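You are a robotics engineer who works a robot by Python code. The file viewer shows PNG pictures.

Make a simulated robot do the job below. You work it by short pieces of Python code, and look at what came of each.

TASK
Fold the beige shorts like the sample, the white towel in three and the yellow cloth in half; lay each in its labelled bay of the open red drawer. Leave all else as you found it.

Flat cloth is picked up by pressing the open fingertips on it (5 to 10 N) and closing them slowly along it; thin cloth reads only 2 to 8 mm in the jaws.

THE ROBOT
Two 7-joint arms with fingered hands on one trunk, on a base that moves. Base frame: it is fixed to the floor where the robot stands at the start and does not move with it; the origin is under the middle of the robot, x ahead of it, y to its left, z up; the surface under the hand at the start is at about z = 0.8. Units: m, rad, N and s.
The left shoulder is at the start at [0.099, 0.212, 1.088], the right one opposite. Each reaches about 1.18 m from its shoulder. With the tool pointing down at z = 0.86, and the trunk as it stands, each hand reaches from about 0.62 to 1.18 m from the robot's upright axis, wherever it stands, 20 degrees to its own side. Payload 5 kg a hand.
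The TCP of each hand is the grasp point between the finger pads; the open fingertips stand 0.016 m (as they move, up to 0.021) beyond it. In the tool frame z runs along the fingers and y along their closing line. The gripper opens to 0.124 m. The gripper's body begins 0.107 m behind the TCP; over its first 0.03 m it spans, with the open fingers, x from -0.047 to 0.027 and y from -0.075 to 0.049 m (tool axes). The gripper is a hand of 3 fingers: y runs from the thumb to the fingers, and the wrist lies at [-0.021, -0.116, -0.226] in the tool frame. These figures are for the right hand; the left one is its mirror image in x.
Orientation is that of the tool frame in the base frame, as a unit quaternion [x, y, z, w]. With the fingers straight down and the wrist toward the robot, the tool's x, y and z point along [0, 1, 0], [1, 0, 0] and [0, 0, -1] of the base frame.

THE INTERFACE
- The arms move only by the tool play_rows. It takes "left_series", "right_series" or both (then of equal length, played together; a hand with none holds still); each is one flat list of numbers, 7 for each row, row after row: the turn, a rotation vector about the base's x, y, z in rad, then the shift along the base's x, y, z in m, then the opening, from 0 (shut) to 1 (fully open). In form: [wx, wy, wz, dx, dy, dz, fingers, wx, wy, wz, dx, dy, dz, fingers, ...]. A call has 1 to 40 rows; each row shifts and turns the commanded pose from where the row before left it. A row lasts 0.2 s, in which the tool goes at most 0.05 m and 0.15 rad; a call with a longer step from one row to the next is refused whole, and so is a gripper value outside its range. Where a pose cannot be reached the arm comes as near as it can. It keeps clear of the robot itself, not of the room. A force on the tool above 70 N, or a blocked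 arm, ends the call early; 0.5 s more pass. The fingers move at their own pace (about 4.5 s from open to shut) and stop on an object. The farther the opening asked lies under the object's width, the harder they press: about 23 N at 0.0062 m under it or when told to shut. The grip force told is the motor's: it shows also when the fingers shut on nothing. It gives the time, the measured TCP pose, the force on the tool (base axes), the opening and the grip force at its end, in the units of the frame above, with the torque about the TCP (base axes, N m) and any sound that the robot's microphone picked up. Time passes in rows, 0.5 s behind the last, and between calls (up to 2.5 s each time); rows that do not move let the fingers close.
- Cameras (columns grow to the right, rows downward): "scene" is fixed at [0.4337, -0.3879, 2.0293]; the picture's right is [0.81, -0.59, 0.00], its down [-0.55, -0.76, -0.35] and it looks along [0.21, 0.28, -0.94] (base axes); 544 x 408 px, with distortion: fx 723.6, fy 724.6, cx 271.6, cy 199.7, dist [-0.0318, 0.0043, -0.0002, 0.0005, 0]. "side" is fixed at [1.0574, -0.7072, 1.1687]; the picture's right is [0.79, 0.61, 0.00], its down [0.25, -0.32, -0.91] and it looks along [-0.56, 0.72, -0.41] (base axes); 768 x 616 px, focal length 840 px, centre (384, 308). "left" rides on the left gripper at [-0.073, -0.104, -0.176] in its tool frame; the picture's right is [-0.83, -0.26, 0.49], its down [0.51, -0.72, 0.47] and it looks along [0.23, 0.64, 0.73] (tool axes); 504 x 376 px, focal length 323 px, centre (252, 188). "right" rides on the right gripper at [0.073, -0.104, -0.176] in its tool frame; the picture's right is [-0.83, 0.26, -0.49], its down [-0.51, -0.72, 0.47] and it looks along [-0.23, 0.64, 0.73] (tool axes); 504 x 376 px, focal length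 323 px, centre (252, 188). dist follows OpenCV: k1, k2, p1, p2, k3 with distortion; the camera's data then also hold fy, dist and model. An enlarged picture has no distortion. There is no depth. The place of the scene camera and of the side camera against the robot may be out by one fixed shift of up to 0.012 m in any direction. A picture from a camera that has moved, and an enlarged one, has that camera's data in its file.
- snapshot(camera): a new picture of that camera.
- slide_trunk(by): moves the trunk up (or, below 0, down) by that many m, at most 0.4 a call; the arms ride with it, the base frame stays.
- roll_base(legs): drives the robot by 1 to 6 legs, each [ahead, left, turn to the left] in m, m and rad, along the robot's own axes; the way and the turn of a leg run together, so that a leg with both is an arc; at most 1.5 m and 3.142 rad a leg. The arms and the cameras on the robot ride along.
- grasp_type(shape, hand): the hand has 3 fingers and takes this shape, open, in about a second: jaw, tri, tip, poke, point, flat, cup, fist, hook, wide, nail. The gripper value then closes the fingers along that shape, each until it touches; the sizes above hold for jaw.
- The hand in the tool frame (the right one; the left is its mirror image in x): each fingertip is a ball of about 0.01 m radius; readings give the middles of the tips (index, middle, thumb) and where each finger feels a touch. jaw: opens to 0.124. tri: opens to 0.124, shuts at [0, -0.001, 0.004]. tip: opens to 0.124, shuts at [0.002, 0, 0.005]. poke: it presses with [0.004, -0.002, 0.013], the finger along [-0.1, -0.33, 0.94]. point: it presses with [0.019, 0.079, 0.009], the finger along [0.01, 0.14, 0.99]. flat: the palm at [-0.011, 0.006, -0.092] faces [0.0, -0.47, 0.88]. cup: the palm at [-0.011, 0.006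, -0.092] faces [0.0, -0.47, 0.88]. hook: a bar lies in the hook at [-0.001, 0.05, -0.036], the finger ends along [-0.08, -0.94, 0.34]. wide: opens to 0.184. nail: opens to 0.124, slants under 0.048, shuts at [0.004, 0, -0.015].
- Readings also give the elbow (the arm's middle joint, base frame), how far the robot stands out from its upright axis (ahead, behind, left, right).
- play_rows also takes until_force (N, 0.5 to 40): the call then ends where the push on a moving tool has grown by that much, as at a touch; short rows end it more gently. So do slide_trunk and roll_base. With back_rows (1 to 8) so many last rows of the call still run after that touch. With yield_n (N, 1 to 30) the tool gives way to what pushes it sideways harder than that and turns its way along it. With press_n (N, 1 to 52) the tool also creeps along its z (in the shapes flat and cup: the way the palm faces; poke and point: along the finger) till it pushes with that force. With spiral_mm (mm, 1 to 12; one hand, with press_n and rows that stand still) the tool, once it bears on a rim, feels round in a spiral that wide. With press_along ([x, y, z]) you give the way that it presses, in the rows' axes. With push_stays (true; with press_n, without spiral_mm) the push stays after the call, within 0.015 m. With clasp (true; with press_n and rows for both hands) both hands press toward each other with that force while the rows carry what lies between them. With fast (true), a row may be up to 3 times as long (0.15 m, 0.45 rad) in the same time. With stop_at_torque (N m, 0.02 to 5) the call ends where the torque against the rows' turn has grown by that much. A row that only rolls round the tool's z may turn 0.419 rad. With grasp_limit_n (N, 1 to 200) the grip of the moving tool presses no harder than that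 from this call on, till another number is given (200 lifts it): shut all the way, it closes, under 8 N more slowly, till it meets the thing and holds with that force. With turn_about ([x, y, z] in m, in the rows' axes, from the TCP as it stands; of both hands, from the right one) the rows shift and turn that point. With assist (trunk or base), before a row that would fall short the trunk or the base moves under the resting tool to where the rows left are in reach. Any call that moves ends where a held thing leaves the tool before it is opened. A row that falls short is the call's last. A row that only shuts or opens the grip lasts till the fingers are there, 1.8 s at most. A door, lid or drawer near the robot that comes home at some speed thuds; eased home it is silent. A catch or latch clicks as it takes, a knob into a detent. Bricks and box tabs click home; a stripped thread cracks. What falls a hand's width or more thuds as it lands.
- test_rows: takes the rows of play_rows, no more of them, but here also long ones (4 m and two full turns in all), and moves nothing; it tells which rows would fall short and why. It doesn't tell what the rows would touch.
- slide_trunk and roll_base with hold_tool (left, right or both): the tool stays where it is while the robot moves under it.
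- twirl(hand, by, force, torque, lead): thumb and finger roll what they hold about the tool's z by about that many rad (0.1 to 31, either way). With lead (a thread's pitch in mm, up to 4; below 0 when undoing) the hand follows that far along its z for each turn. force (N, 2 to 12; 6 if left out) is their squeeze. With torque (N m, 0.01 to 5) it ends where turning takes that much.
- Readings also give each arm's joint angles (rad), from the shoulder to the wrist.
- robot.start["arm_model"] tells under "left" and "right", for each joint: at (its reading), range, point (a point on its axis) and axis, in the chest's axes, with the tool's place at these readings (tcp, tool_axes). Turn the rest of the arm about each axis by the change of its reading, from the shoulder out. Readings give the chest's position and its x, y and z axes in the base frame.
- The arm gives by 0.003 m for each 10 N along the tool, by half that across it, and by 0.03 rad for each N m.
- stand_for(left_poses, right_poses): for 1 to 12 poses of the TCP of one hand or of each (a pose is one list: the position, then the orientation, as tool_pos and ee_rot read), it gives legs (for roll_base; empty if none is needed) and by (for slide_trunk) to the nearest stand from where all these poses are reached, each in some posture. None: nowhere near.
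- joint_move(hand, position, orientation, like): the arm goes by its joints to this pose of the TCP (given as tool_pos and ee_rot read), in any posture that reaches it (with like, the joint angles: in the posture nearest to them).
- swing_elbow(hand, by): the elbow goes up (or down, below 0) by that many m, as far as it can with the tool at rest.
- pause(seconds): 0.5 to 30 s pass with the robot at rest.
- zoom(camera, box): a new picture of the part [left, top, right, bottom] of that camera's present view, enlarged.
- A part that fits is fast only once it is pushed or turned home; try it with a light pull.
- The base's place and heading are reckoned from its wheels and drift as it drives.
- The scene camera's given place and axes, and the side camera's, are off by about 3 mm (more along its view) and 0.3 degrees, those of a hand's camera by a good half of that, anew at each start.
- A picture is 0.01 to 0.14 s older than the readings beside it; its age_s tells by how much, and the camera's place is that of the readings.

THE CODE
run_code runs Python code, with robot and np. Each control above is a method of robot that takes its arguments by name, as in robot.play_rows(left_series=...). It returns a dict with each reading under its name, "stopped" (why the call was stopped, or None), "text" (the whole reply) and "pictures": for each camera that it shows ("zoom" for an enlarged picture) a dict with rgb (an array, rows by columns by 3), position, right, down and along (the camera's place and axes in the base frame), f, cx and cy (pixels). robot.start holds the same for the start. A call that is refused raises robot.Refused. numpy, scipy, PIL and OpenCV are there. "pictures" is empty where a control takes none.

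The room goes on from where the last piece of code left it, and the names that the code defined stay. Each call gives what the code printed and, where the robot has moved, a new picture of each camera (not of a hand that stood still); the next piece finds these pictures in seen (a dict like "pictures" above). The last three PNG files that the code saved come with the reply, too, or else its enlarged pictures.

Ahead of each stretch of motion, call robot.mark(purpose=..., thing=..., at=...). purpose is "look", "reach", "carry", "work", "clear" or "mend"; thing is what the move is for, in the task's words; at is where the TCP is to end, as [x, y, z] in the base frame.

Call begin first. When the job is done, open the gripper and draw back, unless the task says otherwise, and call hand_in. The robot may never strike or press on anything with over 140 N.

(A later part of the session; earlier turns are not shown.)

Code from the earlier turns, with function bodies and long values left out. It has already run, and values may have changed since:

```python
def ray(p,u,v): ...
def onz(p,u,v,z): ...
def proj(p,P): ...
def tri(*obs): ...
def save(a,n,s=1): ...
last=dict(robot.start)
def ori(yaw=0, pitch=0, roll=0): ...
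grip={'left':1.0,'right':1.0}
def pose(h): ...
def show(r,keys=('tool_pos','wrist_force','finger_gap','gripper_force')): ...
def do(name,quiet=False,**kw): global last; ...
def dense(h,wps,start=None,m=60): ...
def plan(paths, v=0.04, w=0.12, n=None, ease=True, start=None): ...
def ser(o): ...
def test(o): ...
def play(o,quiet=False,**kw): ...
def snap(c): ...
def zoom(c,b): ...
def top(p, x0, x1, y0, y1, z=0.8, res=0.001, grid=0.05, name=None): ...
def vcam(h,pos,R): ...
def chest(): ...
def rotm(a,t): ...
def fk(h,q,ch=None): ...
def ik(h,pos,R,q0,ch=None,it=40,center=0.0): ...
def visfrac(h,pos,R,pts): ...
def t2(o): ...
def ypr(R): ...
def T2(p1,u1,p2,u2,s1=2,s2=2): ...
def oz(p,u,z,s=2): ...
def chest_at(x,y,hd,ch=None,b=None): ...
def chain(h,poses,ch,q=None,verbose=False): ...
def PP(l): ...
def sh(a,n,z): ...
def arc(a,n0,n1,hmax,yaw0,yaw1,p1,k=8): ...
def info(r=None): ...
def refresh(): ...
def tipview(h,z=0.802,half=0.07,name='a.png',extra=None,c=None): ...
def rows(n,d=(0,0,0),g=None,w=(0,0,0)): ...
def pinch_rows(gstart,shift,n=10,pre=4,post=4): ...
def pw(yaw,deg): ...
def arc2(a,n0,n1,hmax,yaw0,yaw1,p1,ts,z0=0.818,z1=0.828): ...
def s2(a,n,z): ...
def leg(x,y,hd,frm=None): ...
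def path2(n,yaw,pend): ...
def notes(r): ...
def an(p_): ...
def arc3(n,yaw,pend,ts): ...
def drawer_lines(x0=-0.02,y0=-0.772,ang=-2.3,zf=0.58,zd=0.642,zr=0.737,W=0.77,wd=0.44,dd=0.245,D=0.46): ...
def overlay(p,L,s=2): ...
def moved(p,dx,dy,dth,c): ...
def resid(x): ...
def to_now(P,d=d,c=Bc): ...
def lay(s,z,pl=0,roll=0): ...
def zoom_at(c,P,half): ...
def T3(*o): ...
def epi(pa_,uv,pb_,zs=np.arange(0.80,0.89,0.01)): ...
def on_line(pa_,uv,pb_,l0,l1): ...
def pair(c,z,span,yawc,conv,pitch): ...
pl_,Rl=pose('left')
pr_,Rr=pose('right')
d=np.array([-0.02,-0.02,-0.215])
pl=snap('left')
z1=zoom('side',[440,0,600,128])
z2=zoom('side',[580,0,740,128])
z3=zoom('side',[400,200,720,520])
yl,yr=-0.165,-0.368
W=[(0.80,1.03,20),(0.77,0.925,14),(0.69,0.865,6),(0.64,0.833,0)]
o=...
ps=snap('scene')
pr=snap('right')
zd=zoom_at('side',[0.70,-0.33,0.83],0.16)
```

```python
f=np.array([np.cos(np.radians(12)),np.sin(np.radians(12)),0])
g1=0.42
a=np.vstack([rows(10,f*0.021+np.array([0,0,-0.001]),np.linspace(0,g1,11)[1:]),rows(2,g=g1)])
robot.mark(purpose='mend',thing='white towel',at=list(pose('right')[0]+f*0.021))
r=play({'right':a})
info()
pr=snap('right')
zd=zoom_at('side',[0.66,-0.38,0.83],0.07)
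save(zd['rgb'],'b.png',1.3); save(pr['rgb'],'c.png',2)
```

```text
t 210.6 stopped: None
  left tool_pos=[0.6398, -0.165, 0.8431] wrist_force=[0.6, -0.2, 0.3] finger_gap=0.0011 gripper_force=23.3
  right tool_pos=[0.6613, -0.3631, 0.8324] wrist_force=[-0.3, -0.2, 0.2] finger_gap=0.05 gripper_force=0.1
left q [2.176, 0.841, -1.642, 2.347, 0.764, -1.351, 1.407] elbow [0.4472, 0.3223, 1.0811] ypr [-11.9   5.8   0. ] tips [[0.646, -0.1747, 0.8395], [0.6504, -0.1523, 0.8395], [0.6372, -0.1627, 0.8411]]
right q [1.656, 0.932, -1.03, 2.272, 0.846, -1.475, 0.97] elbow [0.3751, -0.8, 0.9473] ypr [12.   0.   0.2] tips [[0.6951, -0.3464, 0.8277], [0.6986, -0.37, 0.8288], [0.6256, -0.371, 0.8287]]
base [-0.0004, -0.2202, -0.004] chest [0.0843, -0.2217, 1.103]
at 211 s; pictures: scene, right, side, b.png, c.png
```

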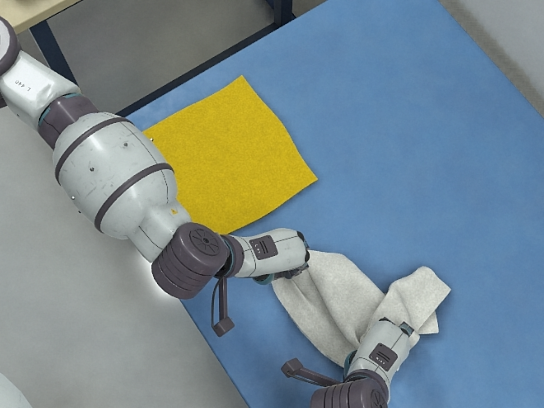

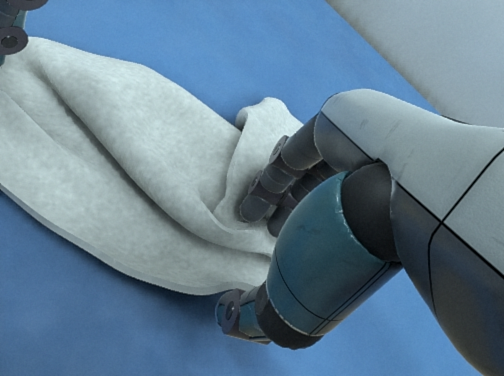

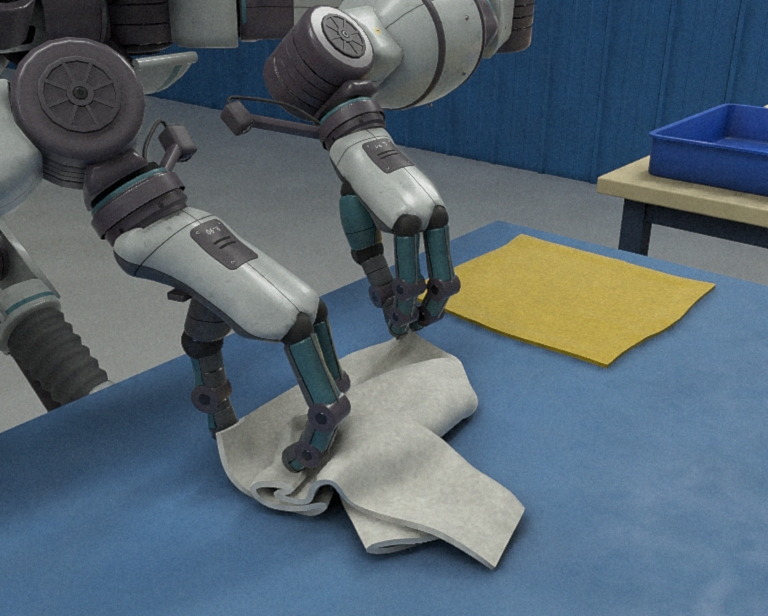

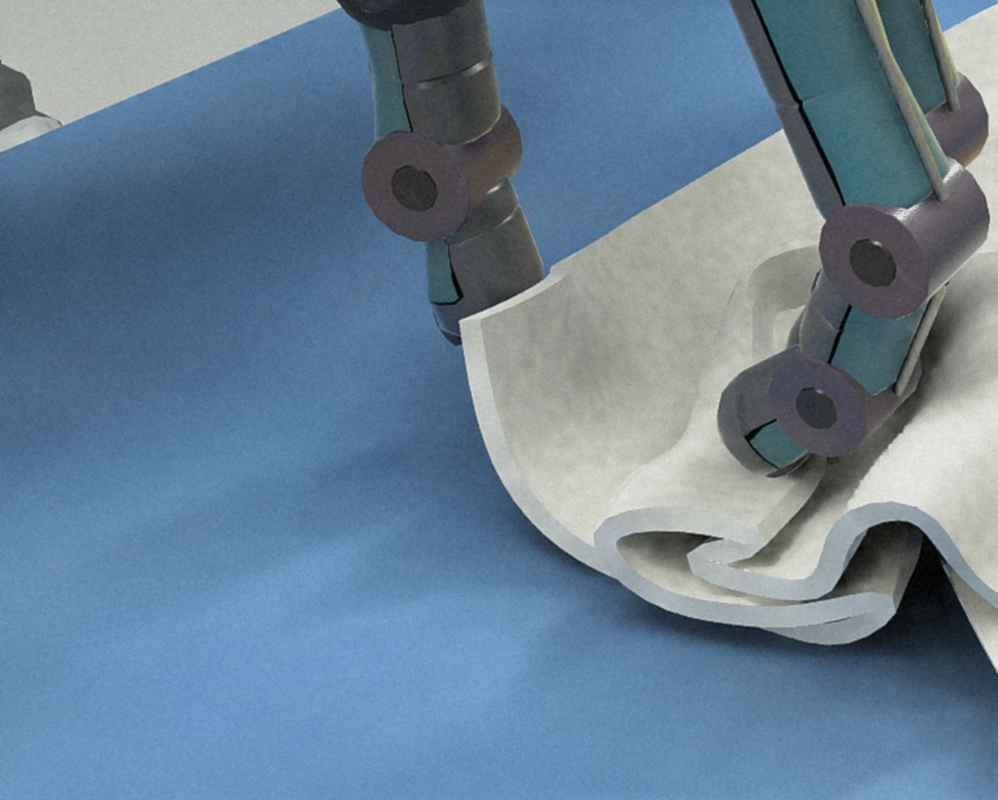

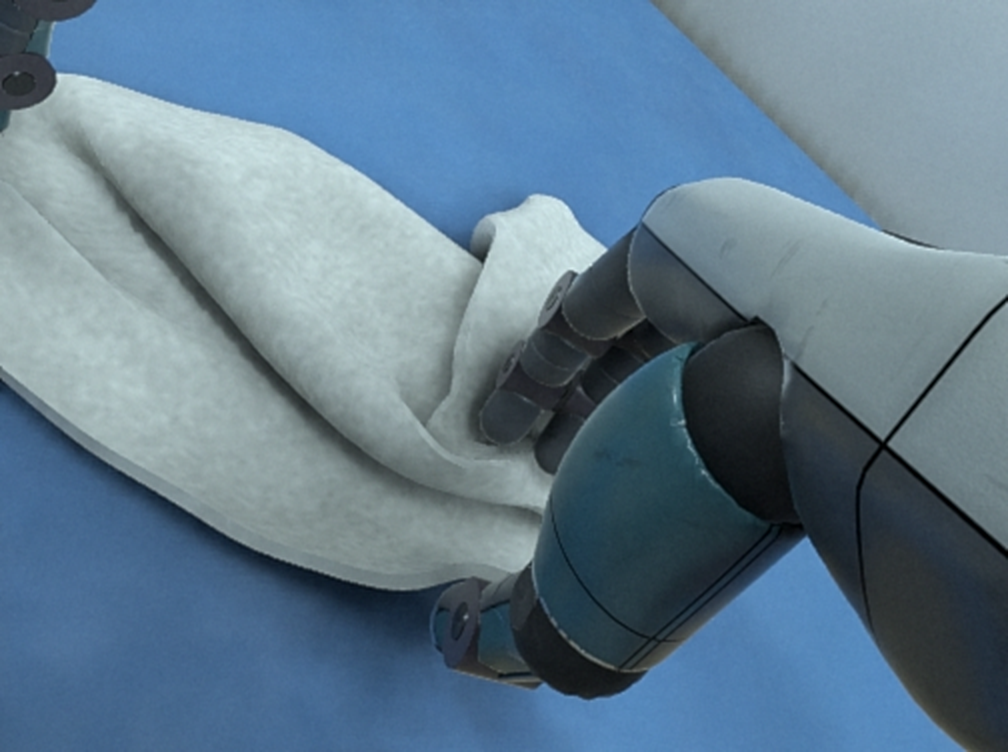

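```python
for u in [(330,435),(400,483),(470,503),(540,513)]: print('fold',oz(pr,u,0.812).round(3),oz(pr,u,0.82).round(3))
for u in [(200,520),(300,568),(390,588),(460,580),(520,572)]: print('edge',oz(pr,u,0.81).round(3),oz(pr,u,0.825).round(3))
def ony(p,u,v,y):
    o,d=ray(p,u,v); return o+d*(y-o[1])/d[1]
for nm,(u,v) in dict(B=(470,320),edge_th=(550,272),foldfront=(596,540),foldtop=(660,508),fold2=(715,420),thumbtip=(490,305),midtip=(760,415)).items():
    print(nm,[ony(zd,u/1.3,v/1.3,y).round(3).tolist() for y in (-0.37,-0.39,-0.41)])
tipview('right',z=0.815,half=0.08,name='a.png')
```

```text
fold [ 0.655 -0.302  0.812] [ 0.65  -0.303  0.82 ]
fold [ 0.657 -0.331  0.812] [ 0.653 -0.33   0.82 ]
fold [ 0.669 -0.356  0.812] [ 0.664 -0.354  0.82 ]
fold [ 0.685 -0.381  0.812] [ 0.679 -0.378  0.82 ]
edge [ 0.608 -0.291  0.81 ] [ 0.603 -0.293  0.825]
edge [ 0.615 -0.323  0.81 ] [ 0.61  -0.322  0.825]
edge [ 0.627 -0.349  0.81 ] [ 0.621 -0.346  0.825]
edge [ 0.644 -0.367  0.81 ] [ 0.637 -0.363  0.825]
edge [ 0.661 -0.385  0.81 ] [ 0.652 -0.38   0.825]
B [[0.642, -0.37, 0.835], [0.666, -0.39, 0.855], [0.691, -0.41, 0.875]]
edge_th [[0.665, -0.37, 0.855], [0.688, -0.39, 0.873], [0.711, -0.41, 0.892]]
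foldfront [[0.672, -0.37, 0.8], [0.694, -0.39, 0.821], [0.717, -0.41, 0.843]]
foldtop [[0.689, -0.37, 0.815], [0.711, -0.39, 0.836], [0.733, -0.41, 0.857]]
fold2 [[0.705, -0.37, 0.84], [0.726, -0.39, 0.859], [0.747, -0.41, 0.879]]
thumbtip [[0.648, -0.37, 0.841], [0.672, -0.39, 0.861], [0.696, -0.41, 0.88]]
midtip [[0.716, -0.37, 0.846], [0.736, -0.39, 0.865], [0.757, -0.41, 0.884]]
at 211 s; pictures: a.png
```

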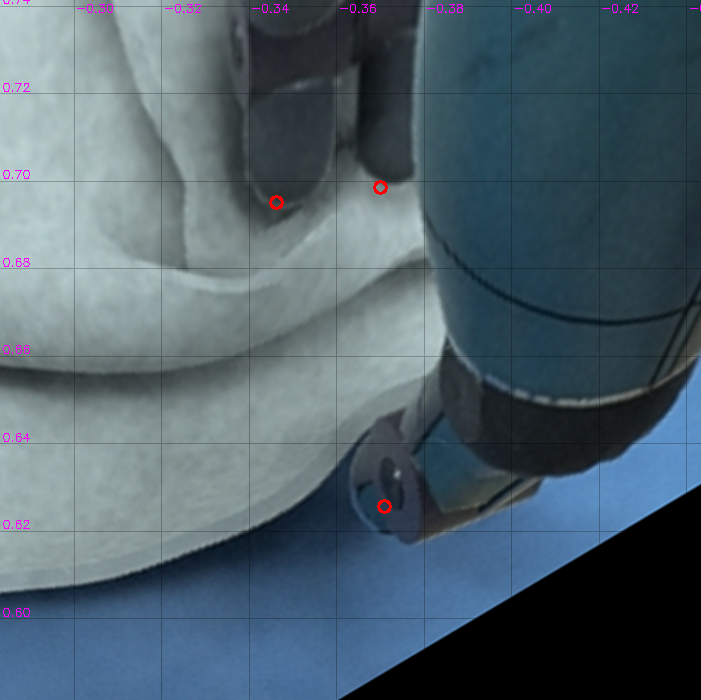

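```python
th=np.array([0.6256,-0.371,0.8287])
def from_thumb(th,yaw,pitch,gap):
    R=ori(yaw,pitch); return (th-R.apply([0,-(gap/2+0.0105),0.0037]),R,gap/0.124)
def seq(h,wps,ns):
    # explicit numbers of rows between waypoints
    p0,R0_=pose(h); g0=grip[h]; out=[]
    for (p,R,g),n in zip(wps,ns):
        w=(R*R0_.inv()).as_rotvec()
        out.append(rows(n,np.array(p)-p0,np.linspace(g0,g,n+1)[1:],w)); p0,R0_,g0=np.array(p),R,g
    return np.vstack(out)
wps=[from_thumb(th,12,18,0.048),from_thumb(th+[0,0,0.001],12,18,0.014),from_thumb(th+[0,0,0.001],12,18,0.014),from_thumb(th+[0.001,0,-0.011],12,2,0.013)]
a=seq('right',wps,[3,6,1,4])
print(t2({'right':a}))
robot.mark(purpose='mend',thing='white towel',at=list(wps[-1][0]))
r=play({'right':a})
info()
pr=snap('right')
zd=zoom_at('side',[0.66,-0.37,0.83],0.06)
save(zd['rgb'],'b.png',1.3); save(pr['rgb'],'c.png',2)
```

```text
every row is in reach
t 213.9 stopped: None
  left tool_pos=[0.6397, -0.165, 0.8433] wrist_force=[0.6, -0.2, 0.3] finger_gap=0.0009 gripper_force=22.7
  right tool_pos=[0.6434, -0.3681, 0.8223] wrist_force=[0.5, -0.4, 0.4] finger_gap=0.0106 gripper_force=2.1
left q [2.176, 0.841, -1.641, 2.347, 0.764, -1.351, 1.407] elbow [0.4472, 0.3223, 1.0811] ypr [-11.9   5.8   0. ] tips [[0.6459, -0.1747, 0.8397], [0.6472, -0.1515, 0.8424], [0.6367, -0.1635, 0.8424]]
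right q [1.62, 0.974, -1.038, 2.332, 0.787, -1.445, 1.005] elbow [0.357, -0.8121, 0.9449] ypr [11.9  2.   0.1] tips [[0.6527, -0.3591, 0.8181], [0.6611, -0.3803, 0.8189], [0.6317, -0.3702, 0.8203]]
base [-0.0004, -0.2202, -0.004] chest [0.0842, -0.2218, 1.1028]
at 214 s; pictures: scene, right, side, b.png, c.png
```

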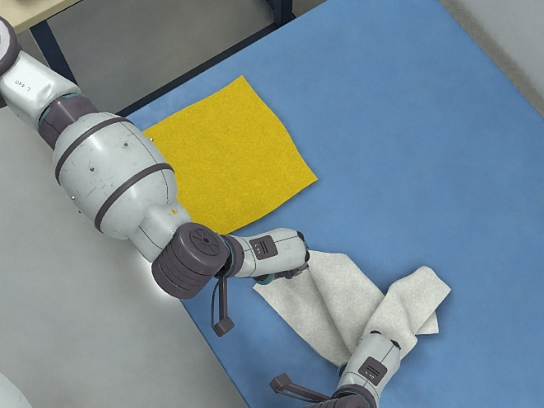

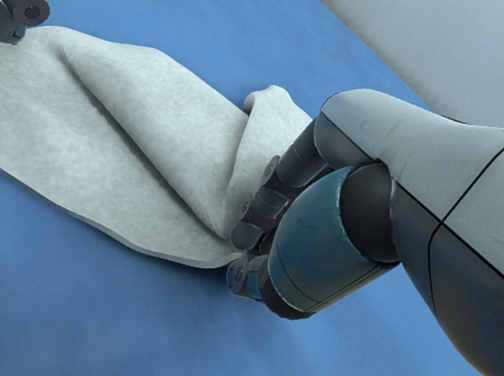

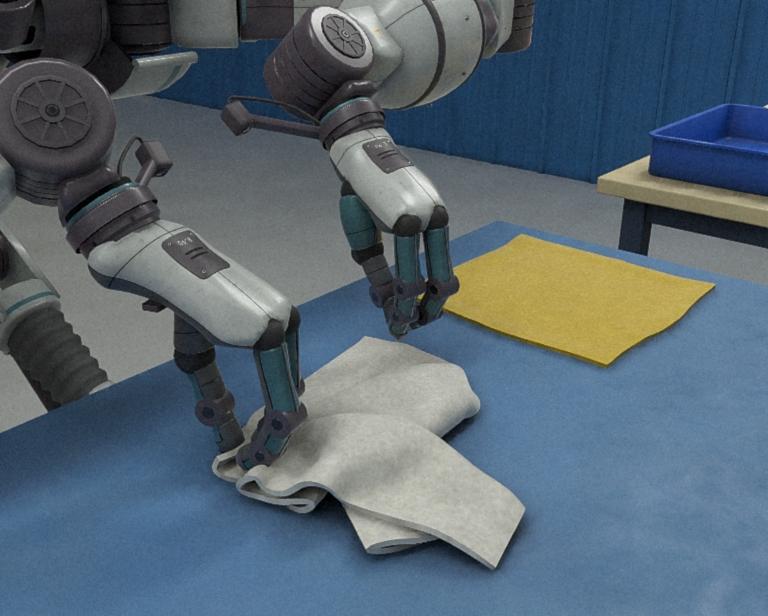

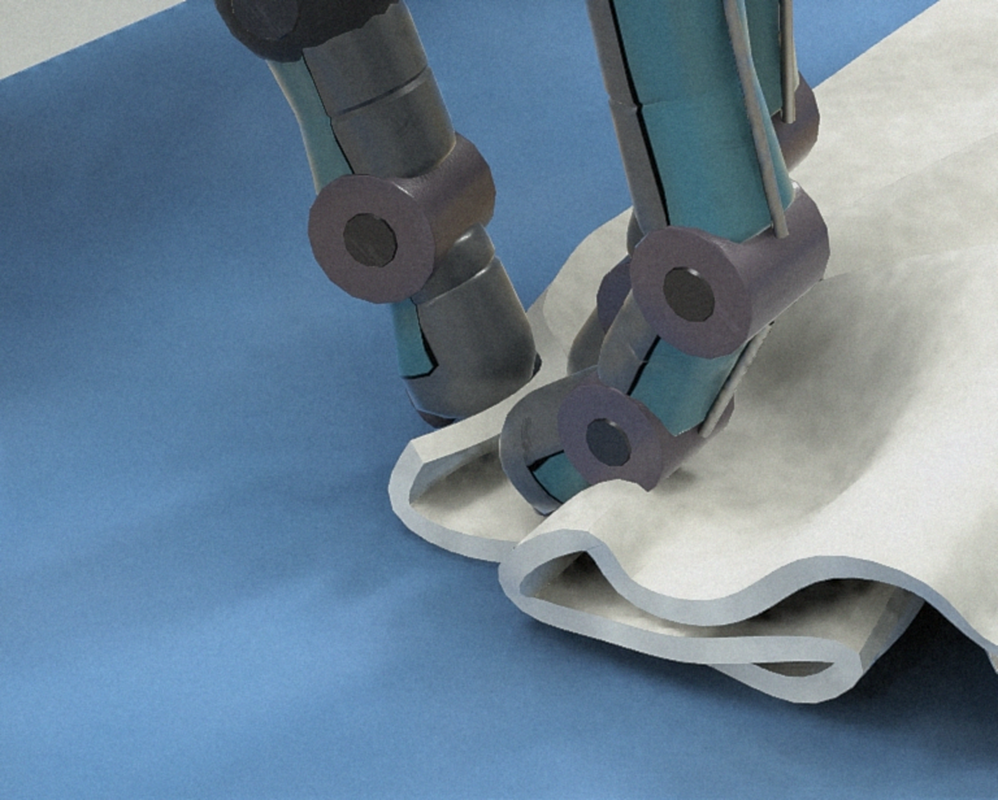

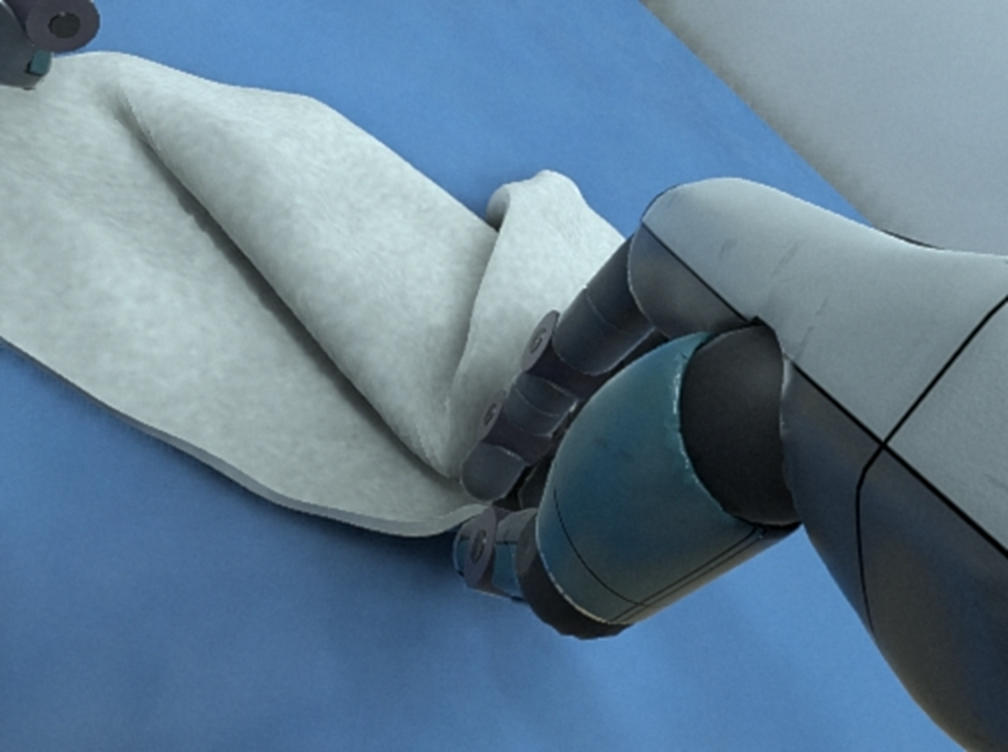

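```python
ps=snap('scene'); pl=snap('left')
top(ps,0.5,1.0,-0.5,-0.05,z=0.805,res=0.0006,name='a.png')
tipview('left',z=0.804,half=0.12,name='b.png',c=np.array([0.66,-0.23]))
tipview('right',z=0.806,half=0.12,name='c.png',c=np.array([0.66,-0.30]))
```

```text
at 214 s; pictures: a.png, b.png, c.png
```

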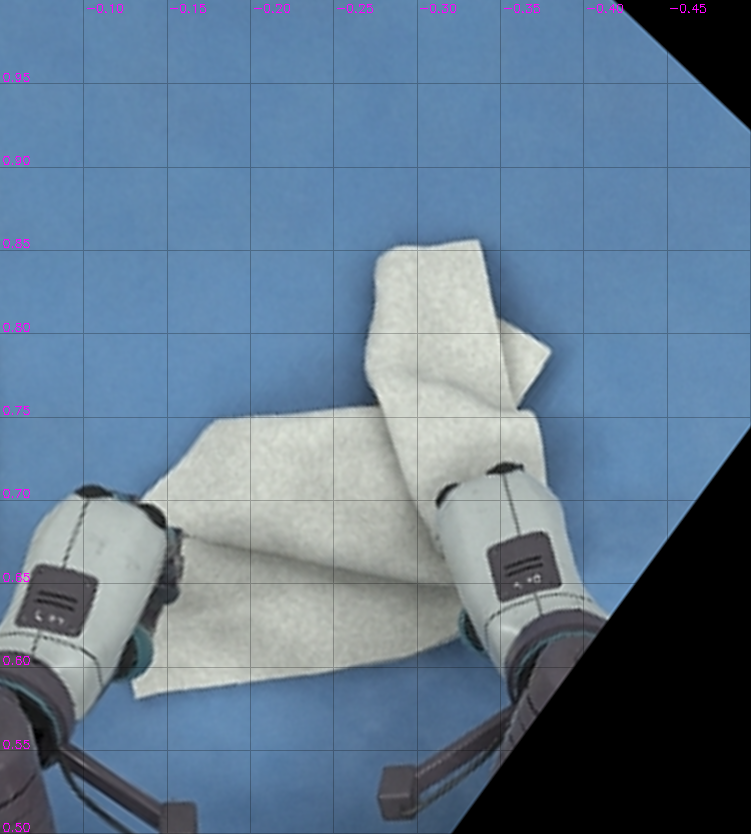

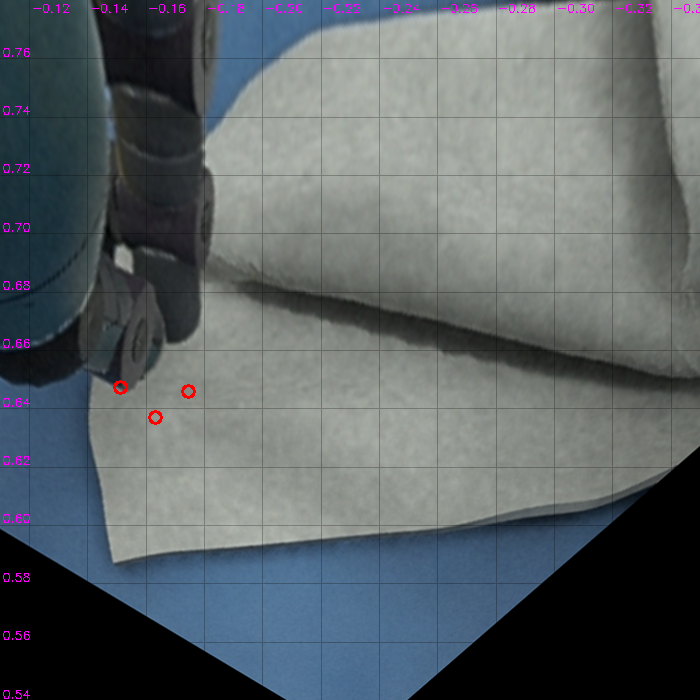

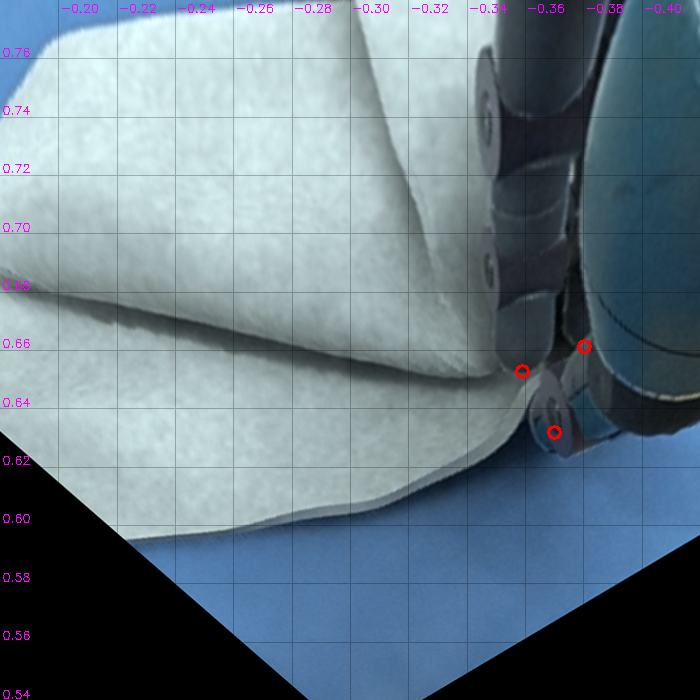

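```python
th=np.array([0.6317,-0.3702,0.8203])
wps=[from_thumb(th+[-0.014,-0.003,0.002],12,1,0.034),from_thumb(th+[-0.006,-0.003,0.008],12,-2,0.094),from_thumb(th+[-0.006,-0.003,0.008],12,-2,0.094)]
aR=seq('right',wps,[5,11,2])
aL=seq('left',[(np.array([0.597,-0.181,0.845]),ori(-10,0),0.32)]*2,[10,8])
print(t2({'right':aR,'left':aL}))
robot.mark(purpose='mend',thing='white towel',at=list(wps[-1][0]))
r=play({'right':aR,'left':aL})
info()
pr=snap('right')
zd=zoom_at('side',[0.68,-0.37,0.83],0.09)
save(zd['rgb'],'b.png',1.3); tipview('right',z=0.806,half=0.1,name='c.png',c=np.array([0.66,-0.36])); tipview('left',z=0.804,half=0.08,name='a.png')
```

```text
every row is in reach
t 218.2 stopped: None
  left tool_pos=[0.5972, -0.181, 0.8455] wrist_force=[0.8, -0.3, 0.3] finger_gap=0.0382 gripper_force=0.0
  right tool_pos=[0.682, -0.3608, 0.8295] wrist_force=[-0.1, 0.1, 0.2] finger_gap=0.0948 gripper_force=0.1
left q [2.196, 0.787, -1.625, 2.386, 0.887, -1.45, 1.478] elbow [0.464, 0.3031, 1.0882] ypr [-10.1   0.1  -0.2] tips [[0.6244, -0.1952, 0.8408], [0.6293, -0.1707, 0.8403], [0.5671, -0.1753, 0.8421]]
right q [1.682, 0.897, -1.044, 2.204, 0.867, -1.484, 0.937] elbow [0.39, -0.7878, 0.9471] ypr [11.9 -1.7 -0.3] tips [[0.7347, -0.3407, 0.8234], [0.7396, -0.3653, 0.823], [0.6249, -0.3728, 0.8274]]
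base [-0.0004, -0.2202, -0.004] chest [0.0843, -0.2216, 1.1027]
at 218 s; pictures: scene, right, left, side, b.png, c.png, a.png
```

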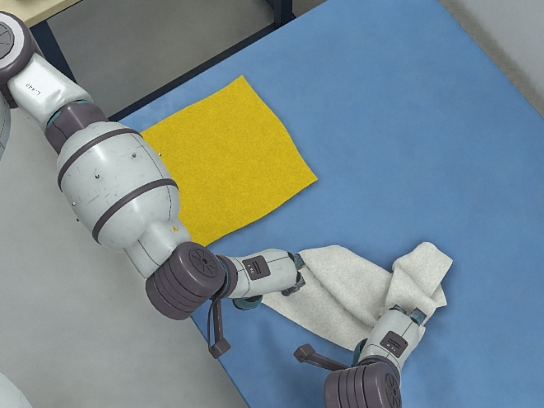

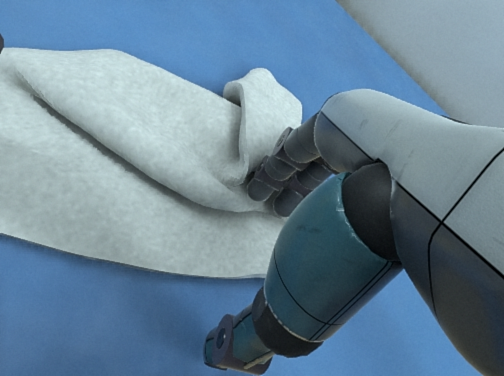

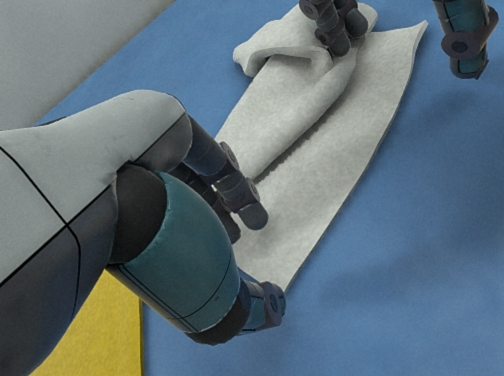

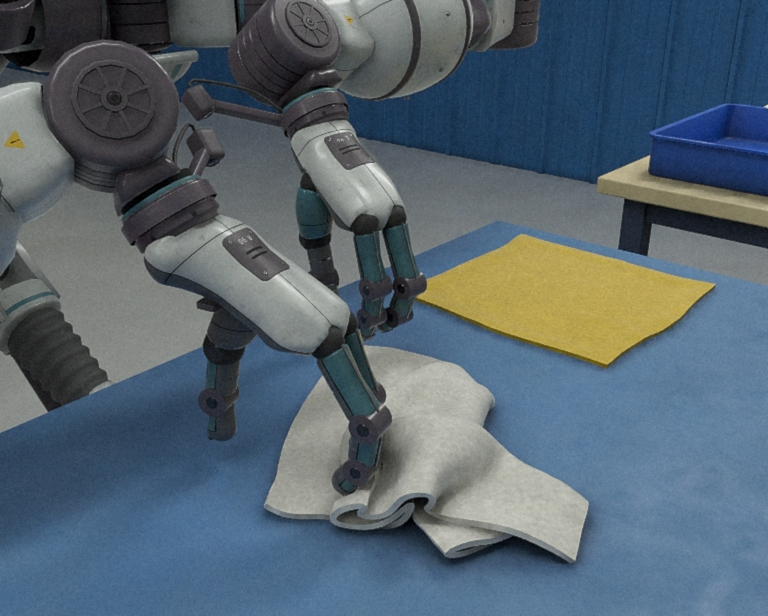

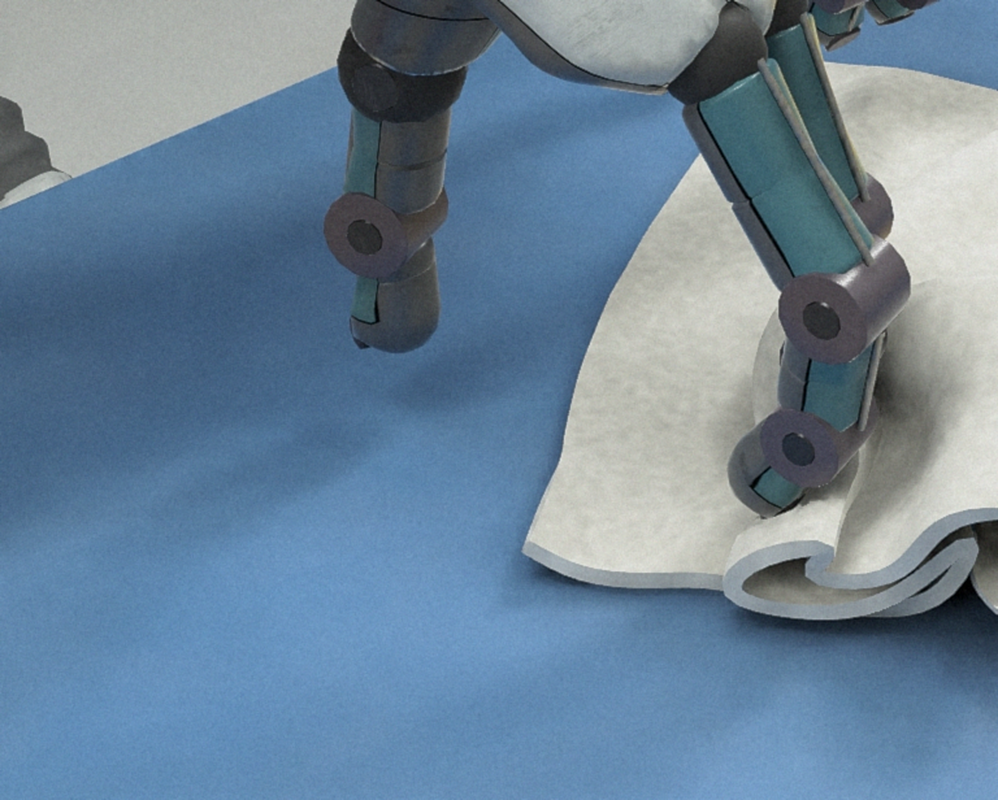

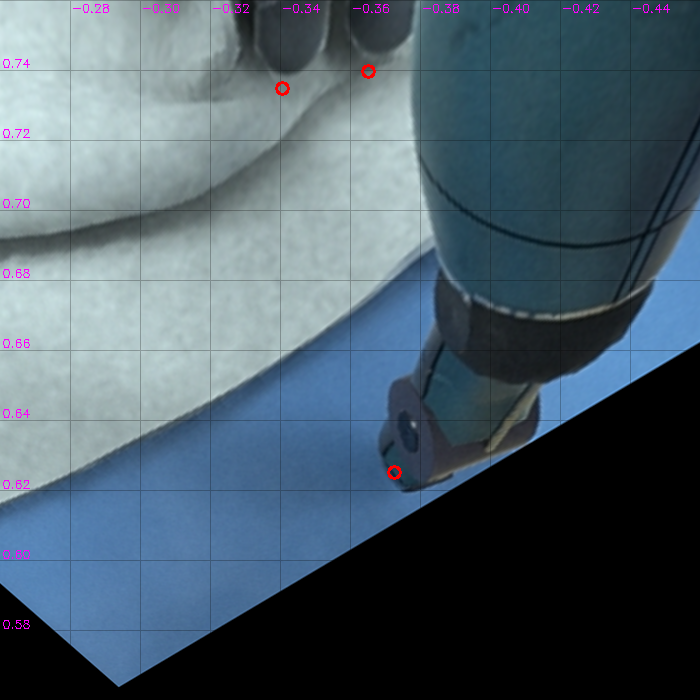

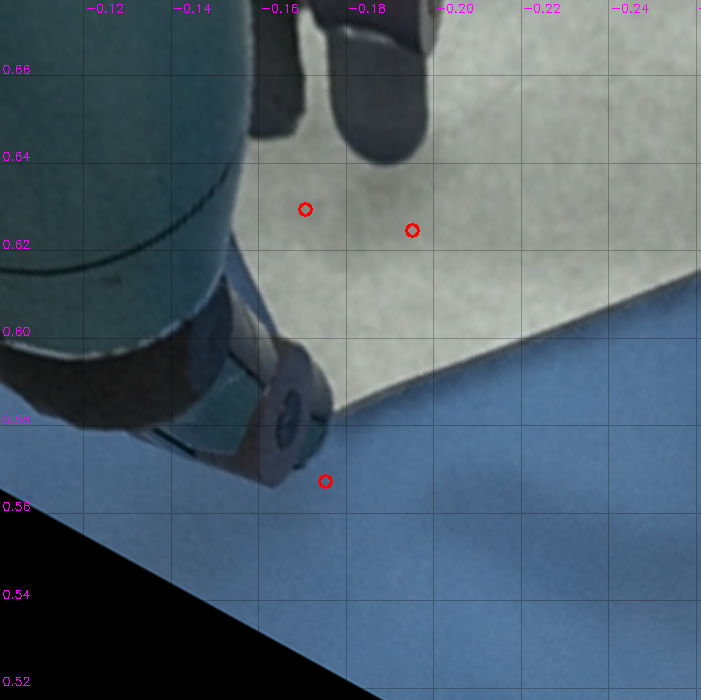

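```python
pl=snap('left'); print('B',onz(pl,426,21,0.81).round(4),'edge',onz(pl,410,75,0.804).round(4),onz(pl,417,50,0.806).round(4))
PR=np.array([0.686,-0.376,0.836]); PL=np.array([0.594,-0.203,0.836])
p0,_=pose('right')
aR=seq('right',[(p0+[0.002,0,0.028],ori(15,3),0.70),(PR+[0,0,0.022],ori(33,0),0.26),(PR,ori(33,0),0.26)],[3,9,3])
aL=seq('left',[(PL+[0,0,0.004],ori(10,0),0.29),(PL,ori(10,0),0.29)],[12,3])
print(t2({'right':aR,'left':aL}))
robot.mark(purpose='mend',thing='white towel',at=list(PR))
r=play({'right':aR,'left':aL})
info()
zd=zoom_at('side',[0.68,-0.37,0.83],0.09)
save(zd['rgb'],'b.png',1.3); tipview('right',z=0.805,half=0.08,name='c.png'); tipview('left',z=0.804,half=0.08,name='a.png')
```

```text
B [ 0.7013 -0.4095  0.81  ] edge [ 0.6695 -0.3636  0.804 ] [ 0.6849 -0.3848  0.806 ]
every row is in reach
t 221.6 stopped: None
  left tool_pos=[0.5933, -0.2024, 0.8348] wrist_force=[0.9, 0.0, 0.7] finger_gap=0.0363 gripper_force=0.0
  right tool_pos=[0.6862, -0.3766, 0.8355] wrist_force=[0.2, 0.0, 0.0] finger_gap=0.0323 gripper_force=0.0
left q [2.168, 0.621, -1.621, 2.349, 0.894, -1.745, 1.857] elbow [0.5111, 0.2391, 1.0771] ypr [10.  -0.1  0.2] tips [[0.6227, -0.2063, 0.8297], [0.6184, -0.182, 0.83], [0.565, -0.2075, 0.8317]]
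right q [1.667, 0.981, -1.005, 2.147, 1.093, -1.248, 0.49] elbow [0.3609, -0.8141, 0.961] ypr [33.3 -0.3 -0.2] tips [[0.7024, -0.3545, 0.8311], [0.7158, -0.3758, 0.8295], [0.6639, -0.3915, 0.8311]]
base [-0.0004, -0.2202, -0.004] chest [0.0844, -0.2215, 1.103]
at 222 s; pictures: scene, right, left, side, b.png, c.png, a.png
```

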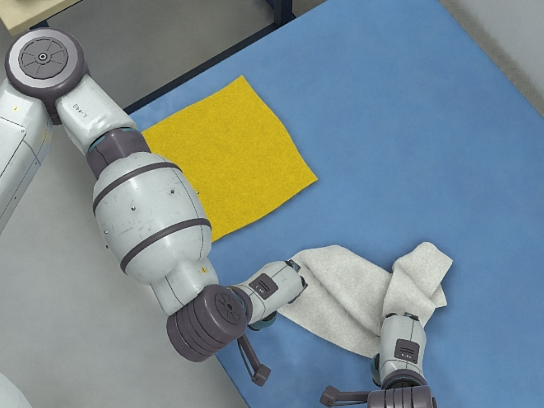

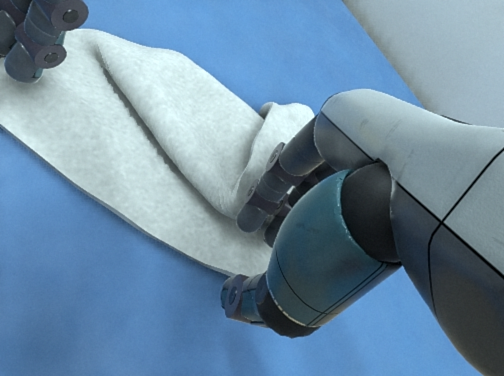

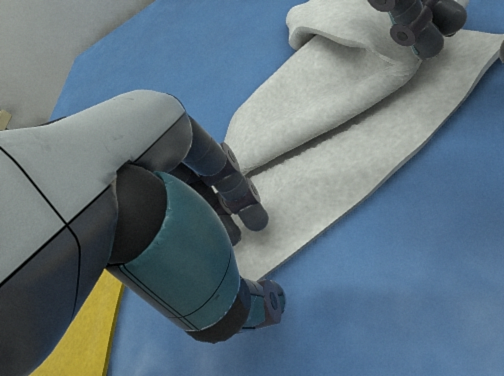

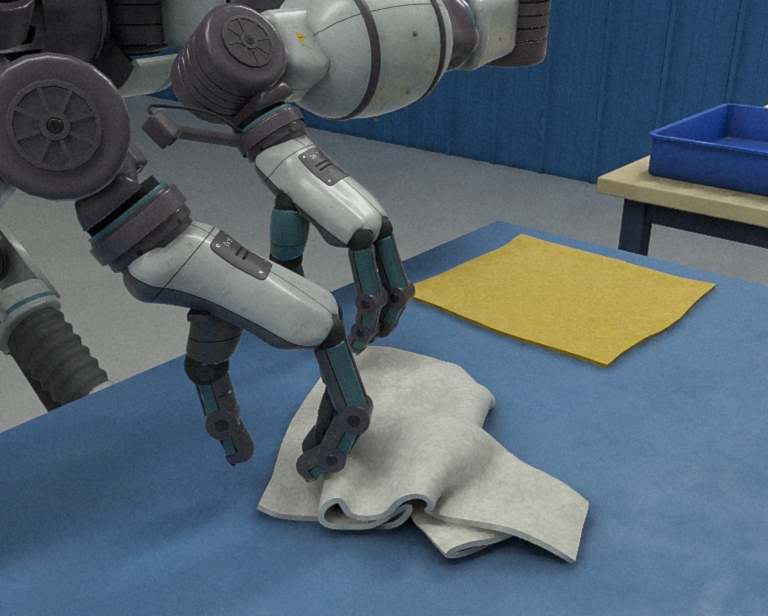

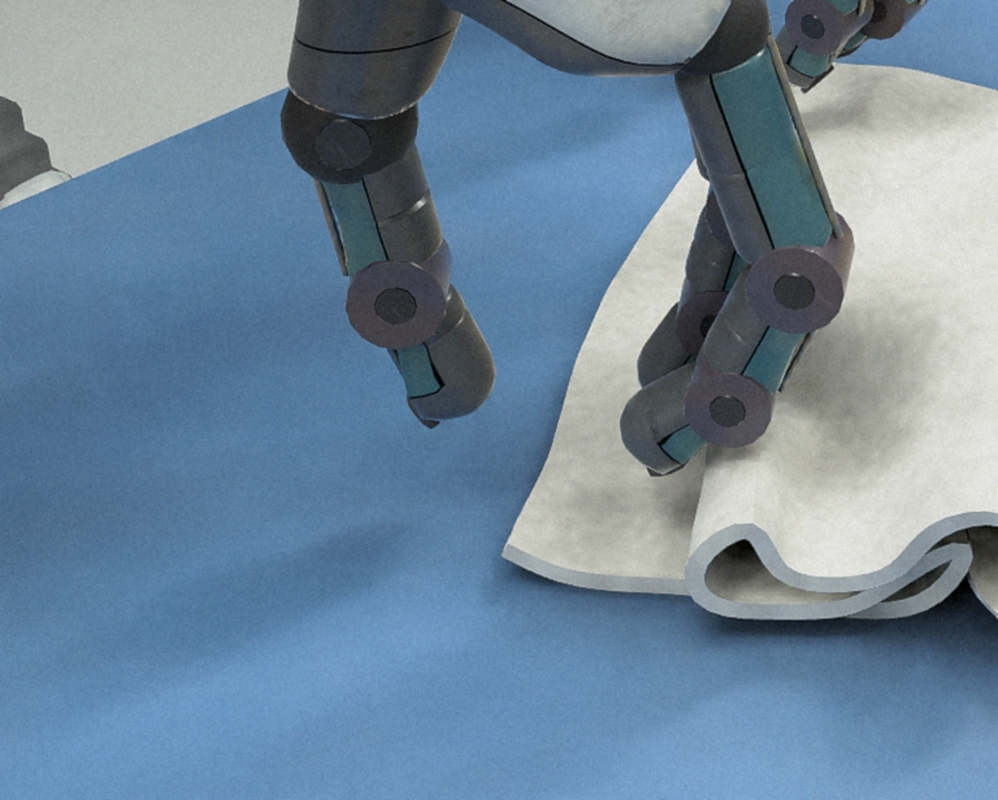

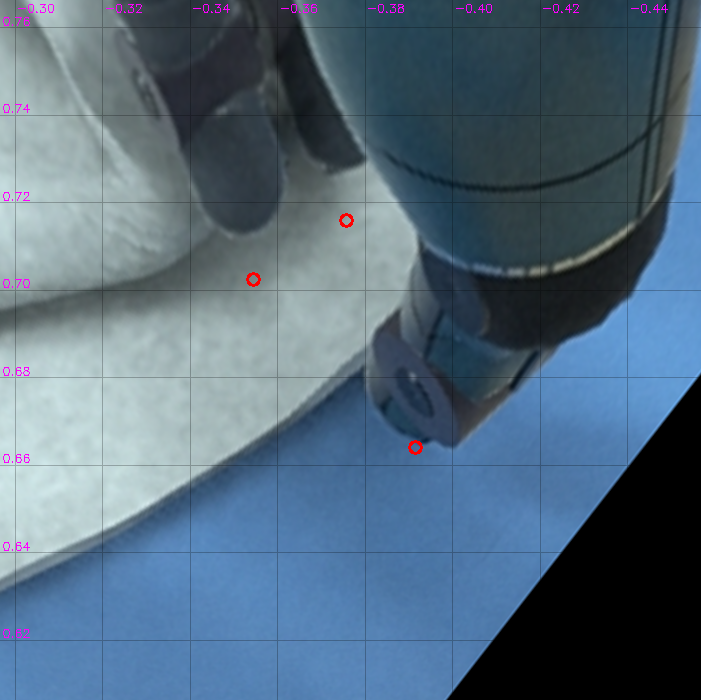

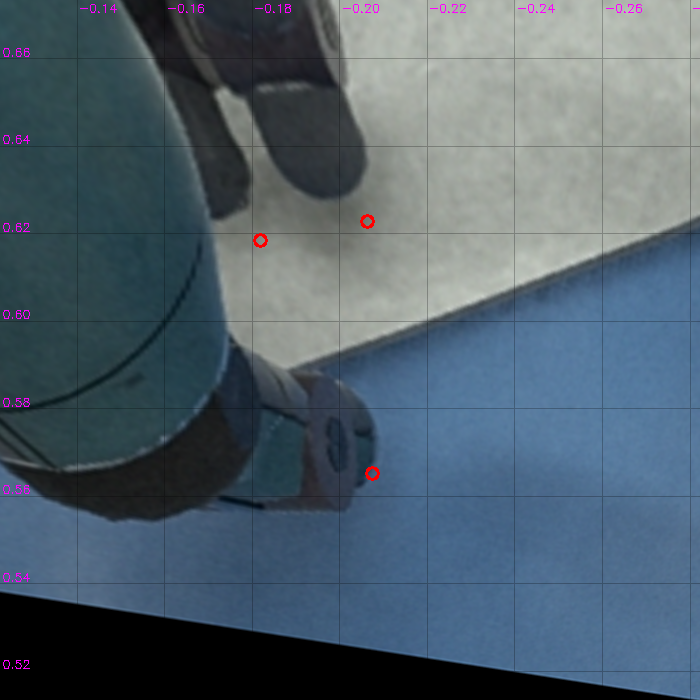

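```python
def fdir(yaw): return np.array([np.cos(np.radians(yaw)),np.sin(np.radians(yaw)),0])
def pitchvec(yaw,deg): return -np.radians(deg)*np.array([-np.sin(np.radians(yaw)),np.cos(np.radians(yaw)),0])
gR,gL=grip['right'],grip['left']
aR=np.vstack([rows(2,(0,0,-0.010),gR,pitchvec(33,3)),pinch_rows(gR,fdir(33)*0.011,n=8,pre=3,post=4)])
aL=np.vstack([rows(2,(0,0,-0.010),gL,pitchvec(10,3)),pinch_rows(gL,fdir(10)*0.015,n=8,pre=3,post=4)])
print(t2({'right':aR,'left':aL}))
robot.mark(purpose='mend',thing='white towel',at=[0.695,-0.37,0.817])
r=play({'right':aR,'left':aL},press_n=8)
info()
zd=zoom_at('side',[0.68,-0.37,0.83],0.07)
pl=snap('left'); pr=snap('right')
save(zd['rgb'],'b.png',1.3); save(np.hstack([pl['rgb'],pr['rgb']]),'c.png',1.5)
```

```text
every row is in reach
t 225.5 stopped: None
  left tool_pos=[0.6077, -0.2007, 0.8153] wrist_force=[0.1, -0.2, 9.8] finger_gap=0.0042 gripper_force=22.8
  right tool_pos=[0.6952, -0.3704, 0.8146] wrist_force=[-0.6, -0.1, 9.3] finger_gap=0.0084 gripper_force=22.7
left q [2.133, 0.621, -1.66, 2.335, 0.777, -1.737, 1.859] elbow [0.51, 0.239, 1.062] ypr [10.   3.3 -0. ] tips [[0.6159, -0.2078, 0.8115], [0.6141, -0.184, 0.8125], [0.6039, -0.2007, 0.814]]
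right q [1.609, 0.981, -1.004, 2.143, 1.014, -1.162, 0.494] elbow [0.3529, -0.8149, 0.9461] ypr [33.3  3.2 -0.2] tips [[0.7008, -0.3559, 0.8113], [0.714, -0.3777, 0.8123], [0.6892, -0.3732, 0.8135]]
base [-0.0003, -0.2202, -0.004] chest [0.0829, -0.2218, 1.1033]
at 226 s; pictures: scene, right, left, side, b.png, c.png
```

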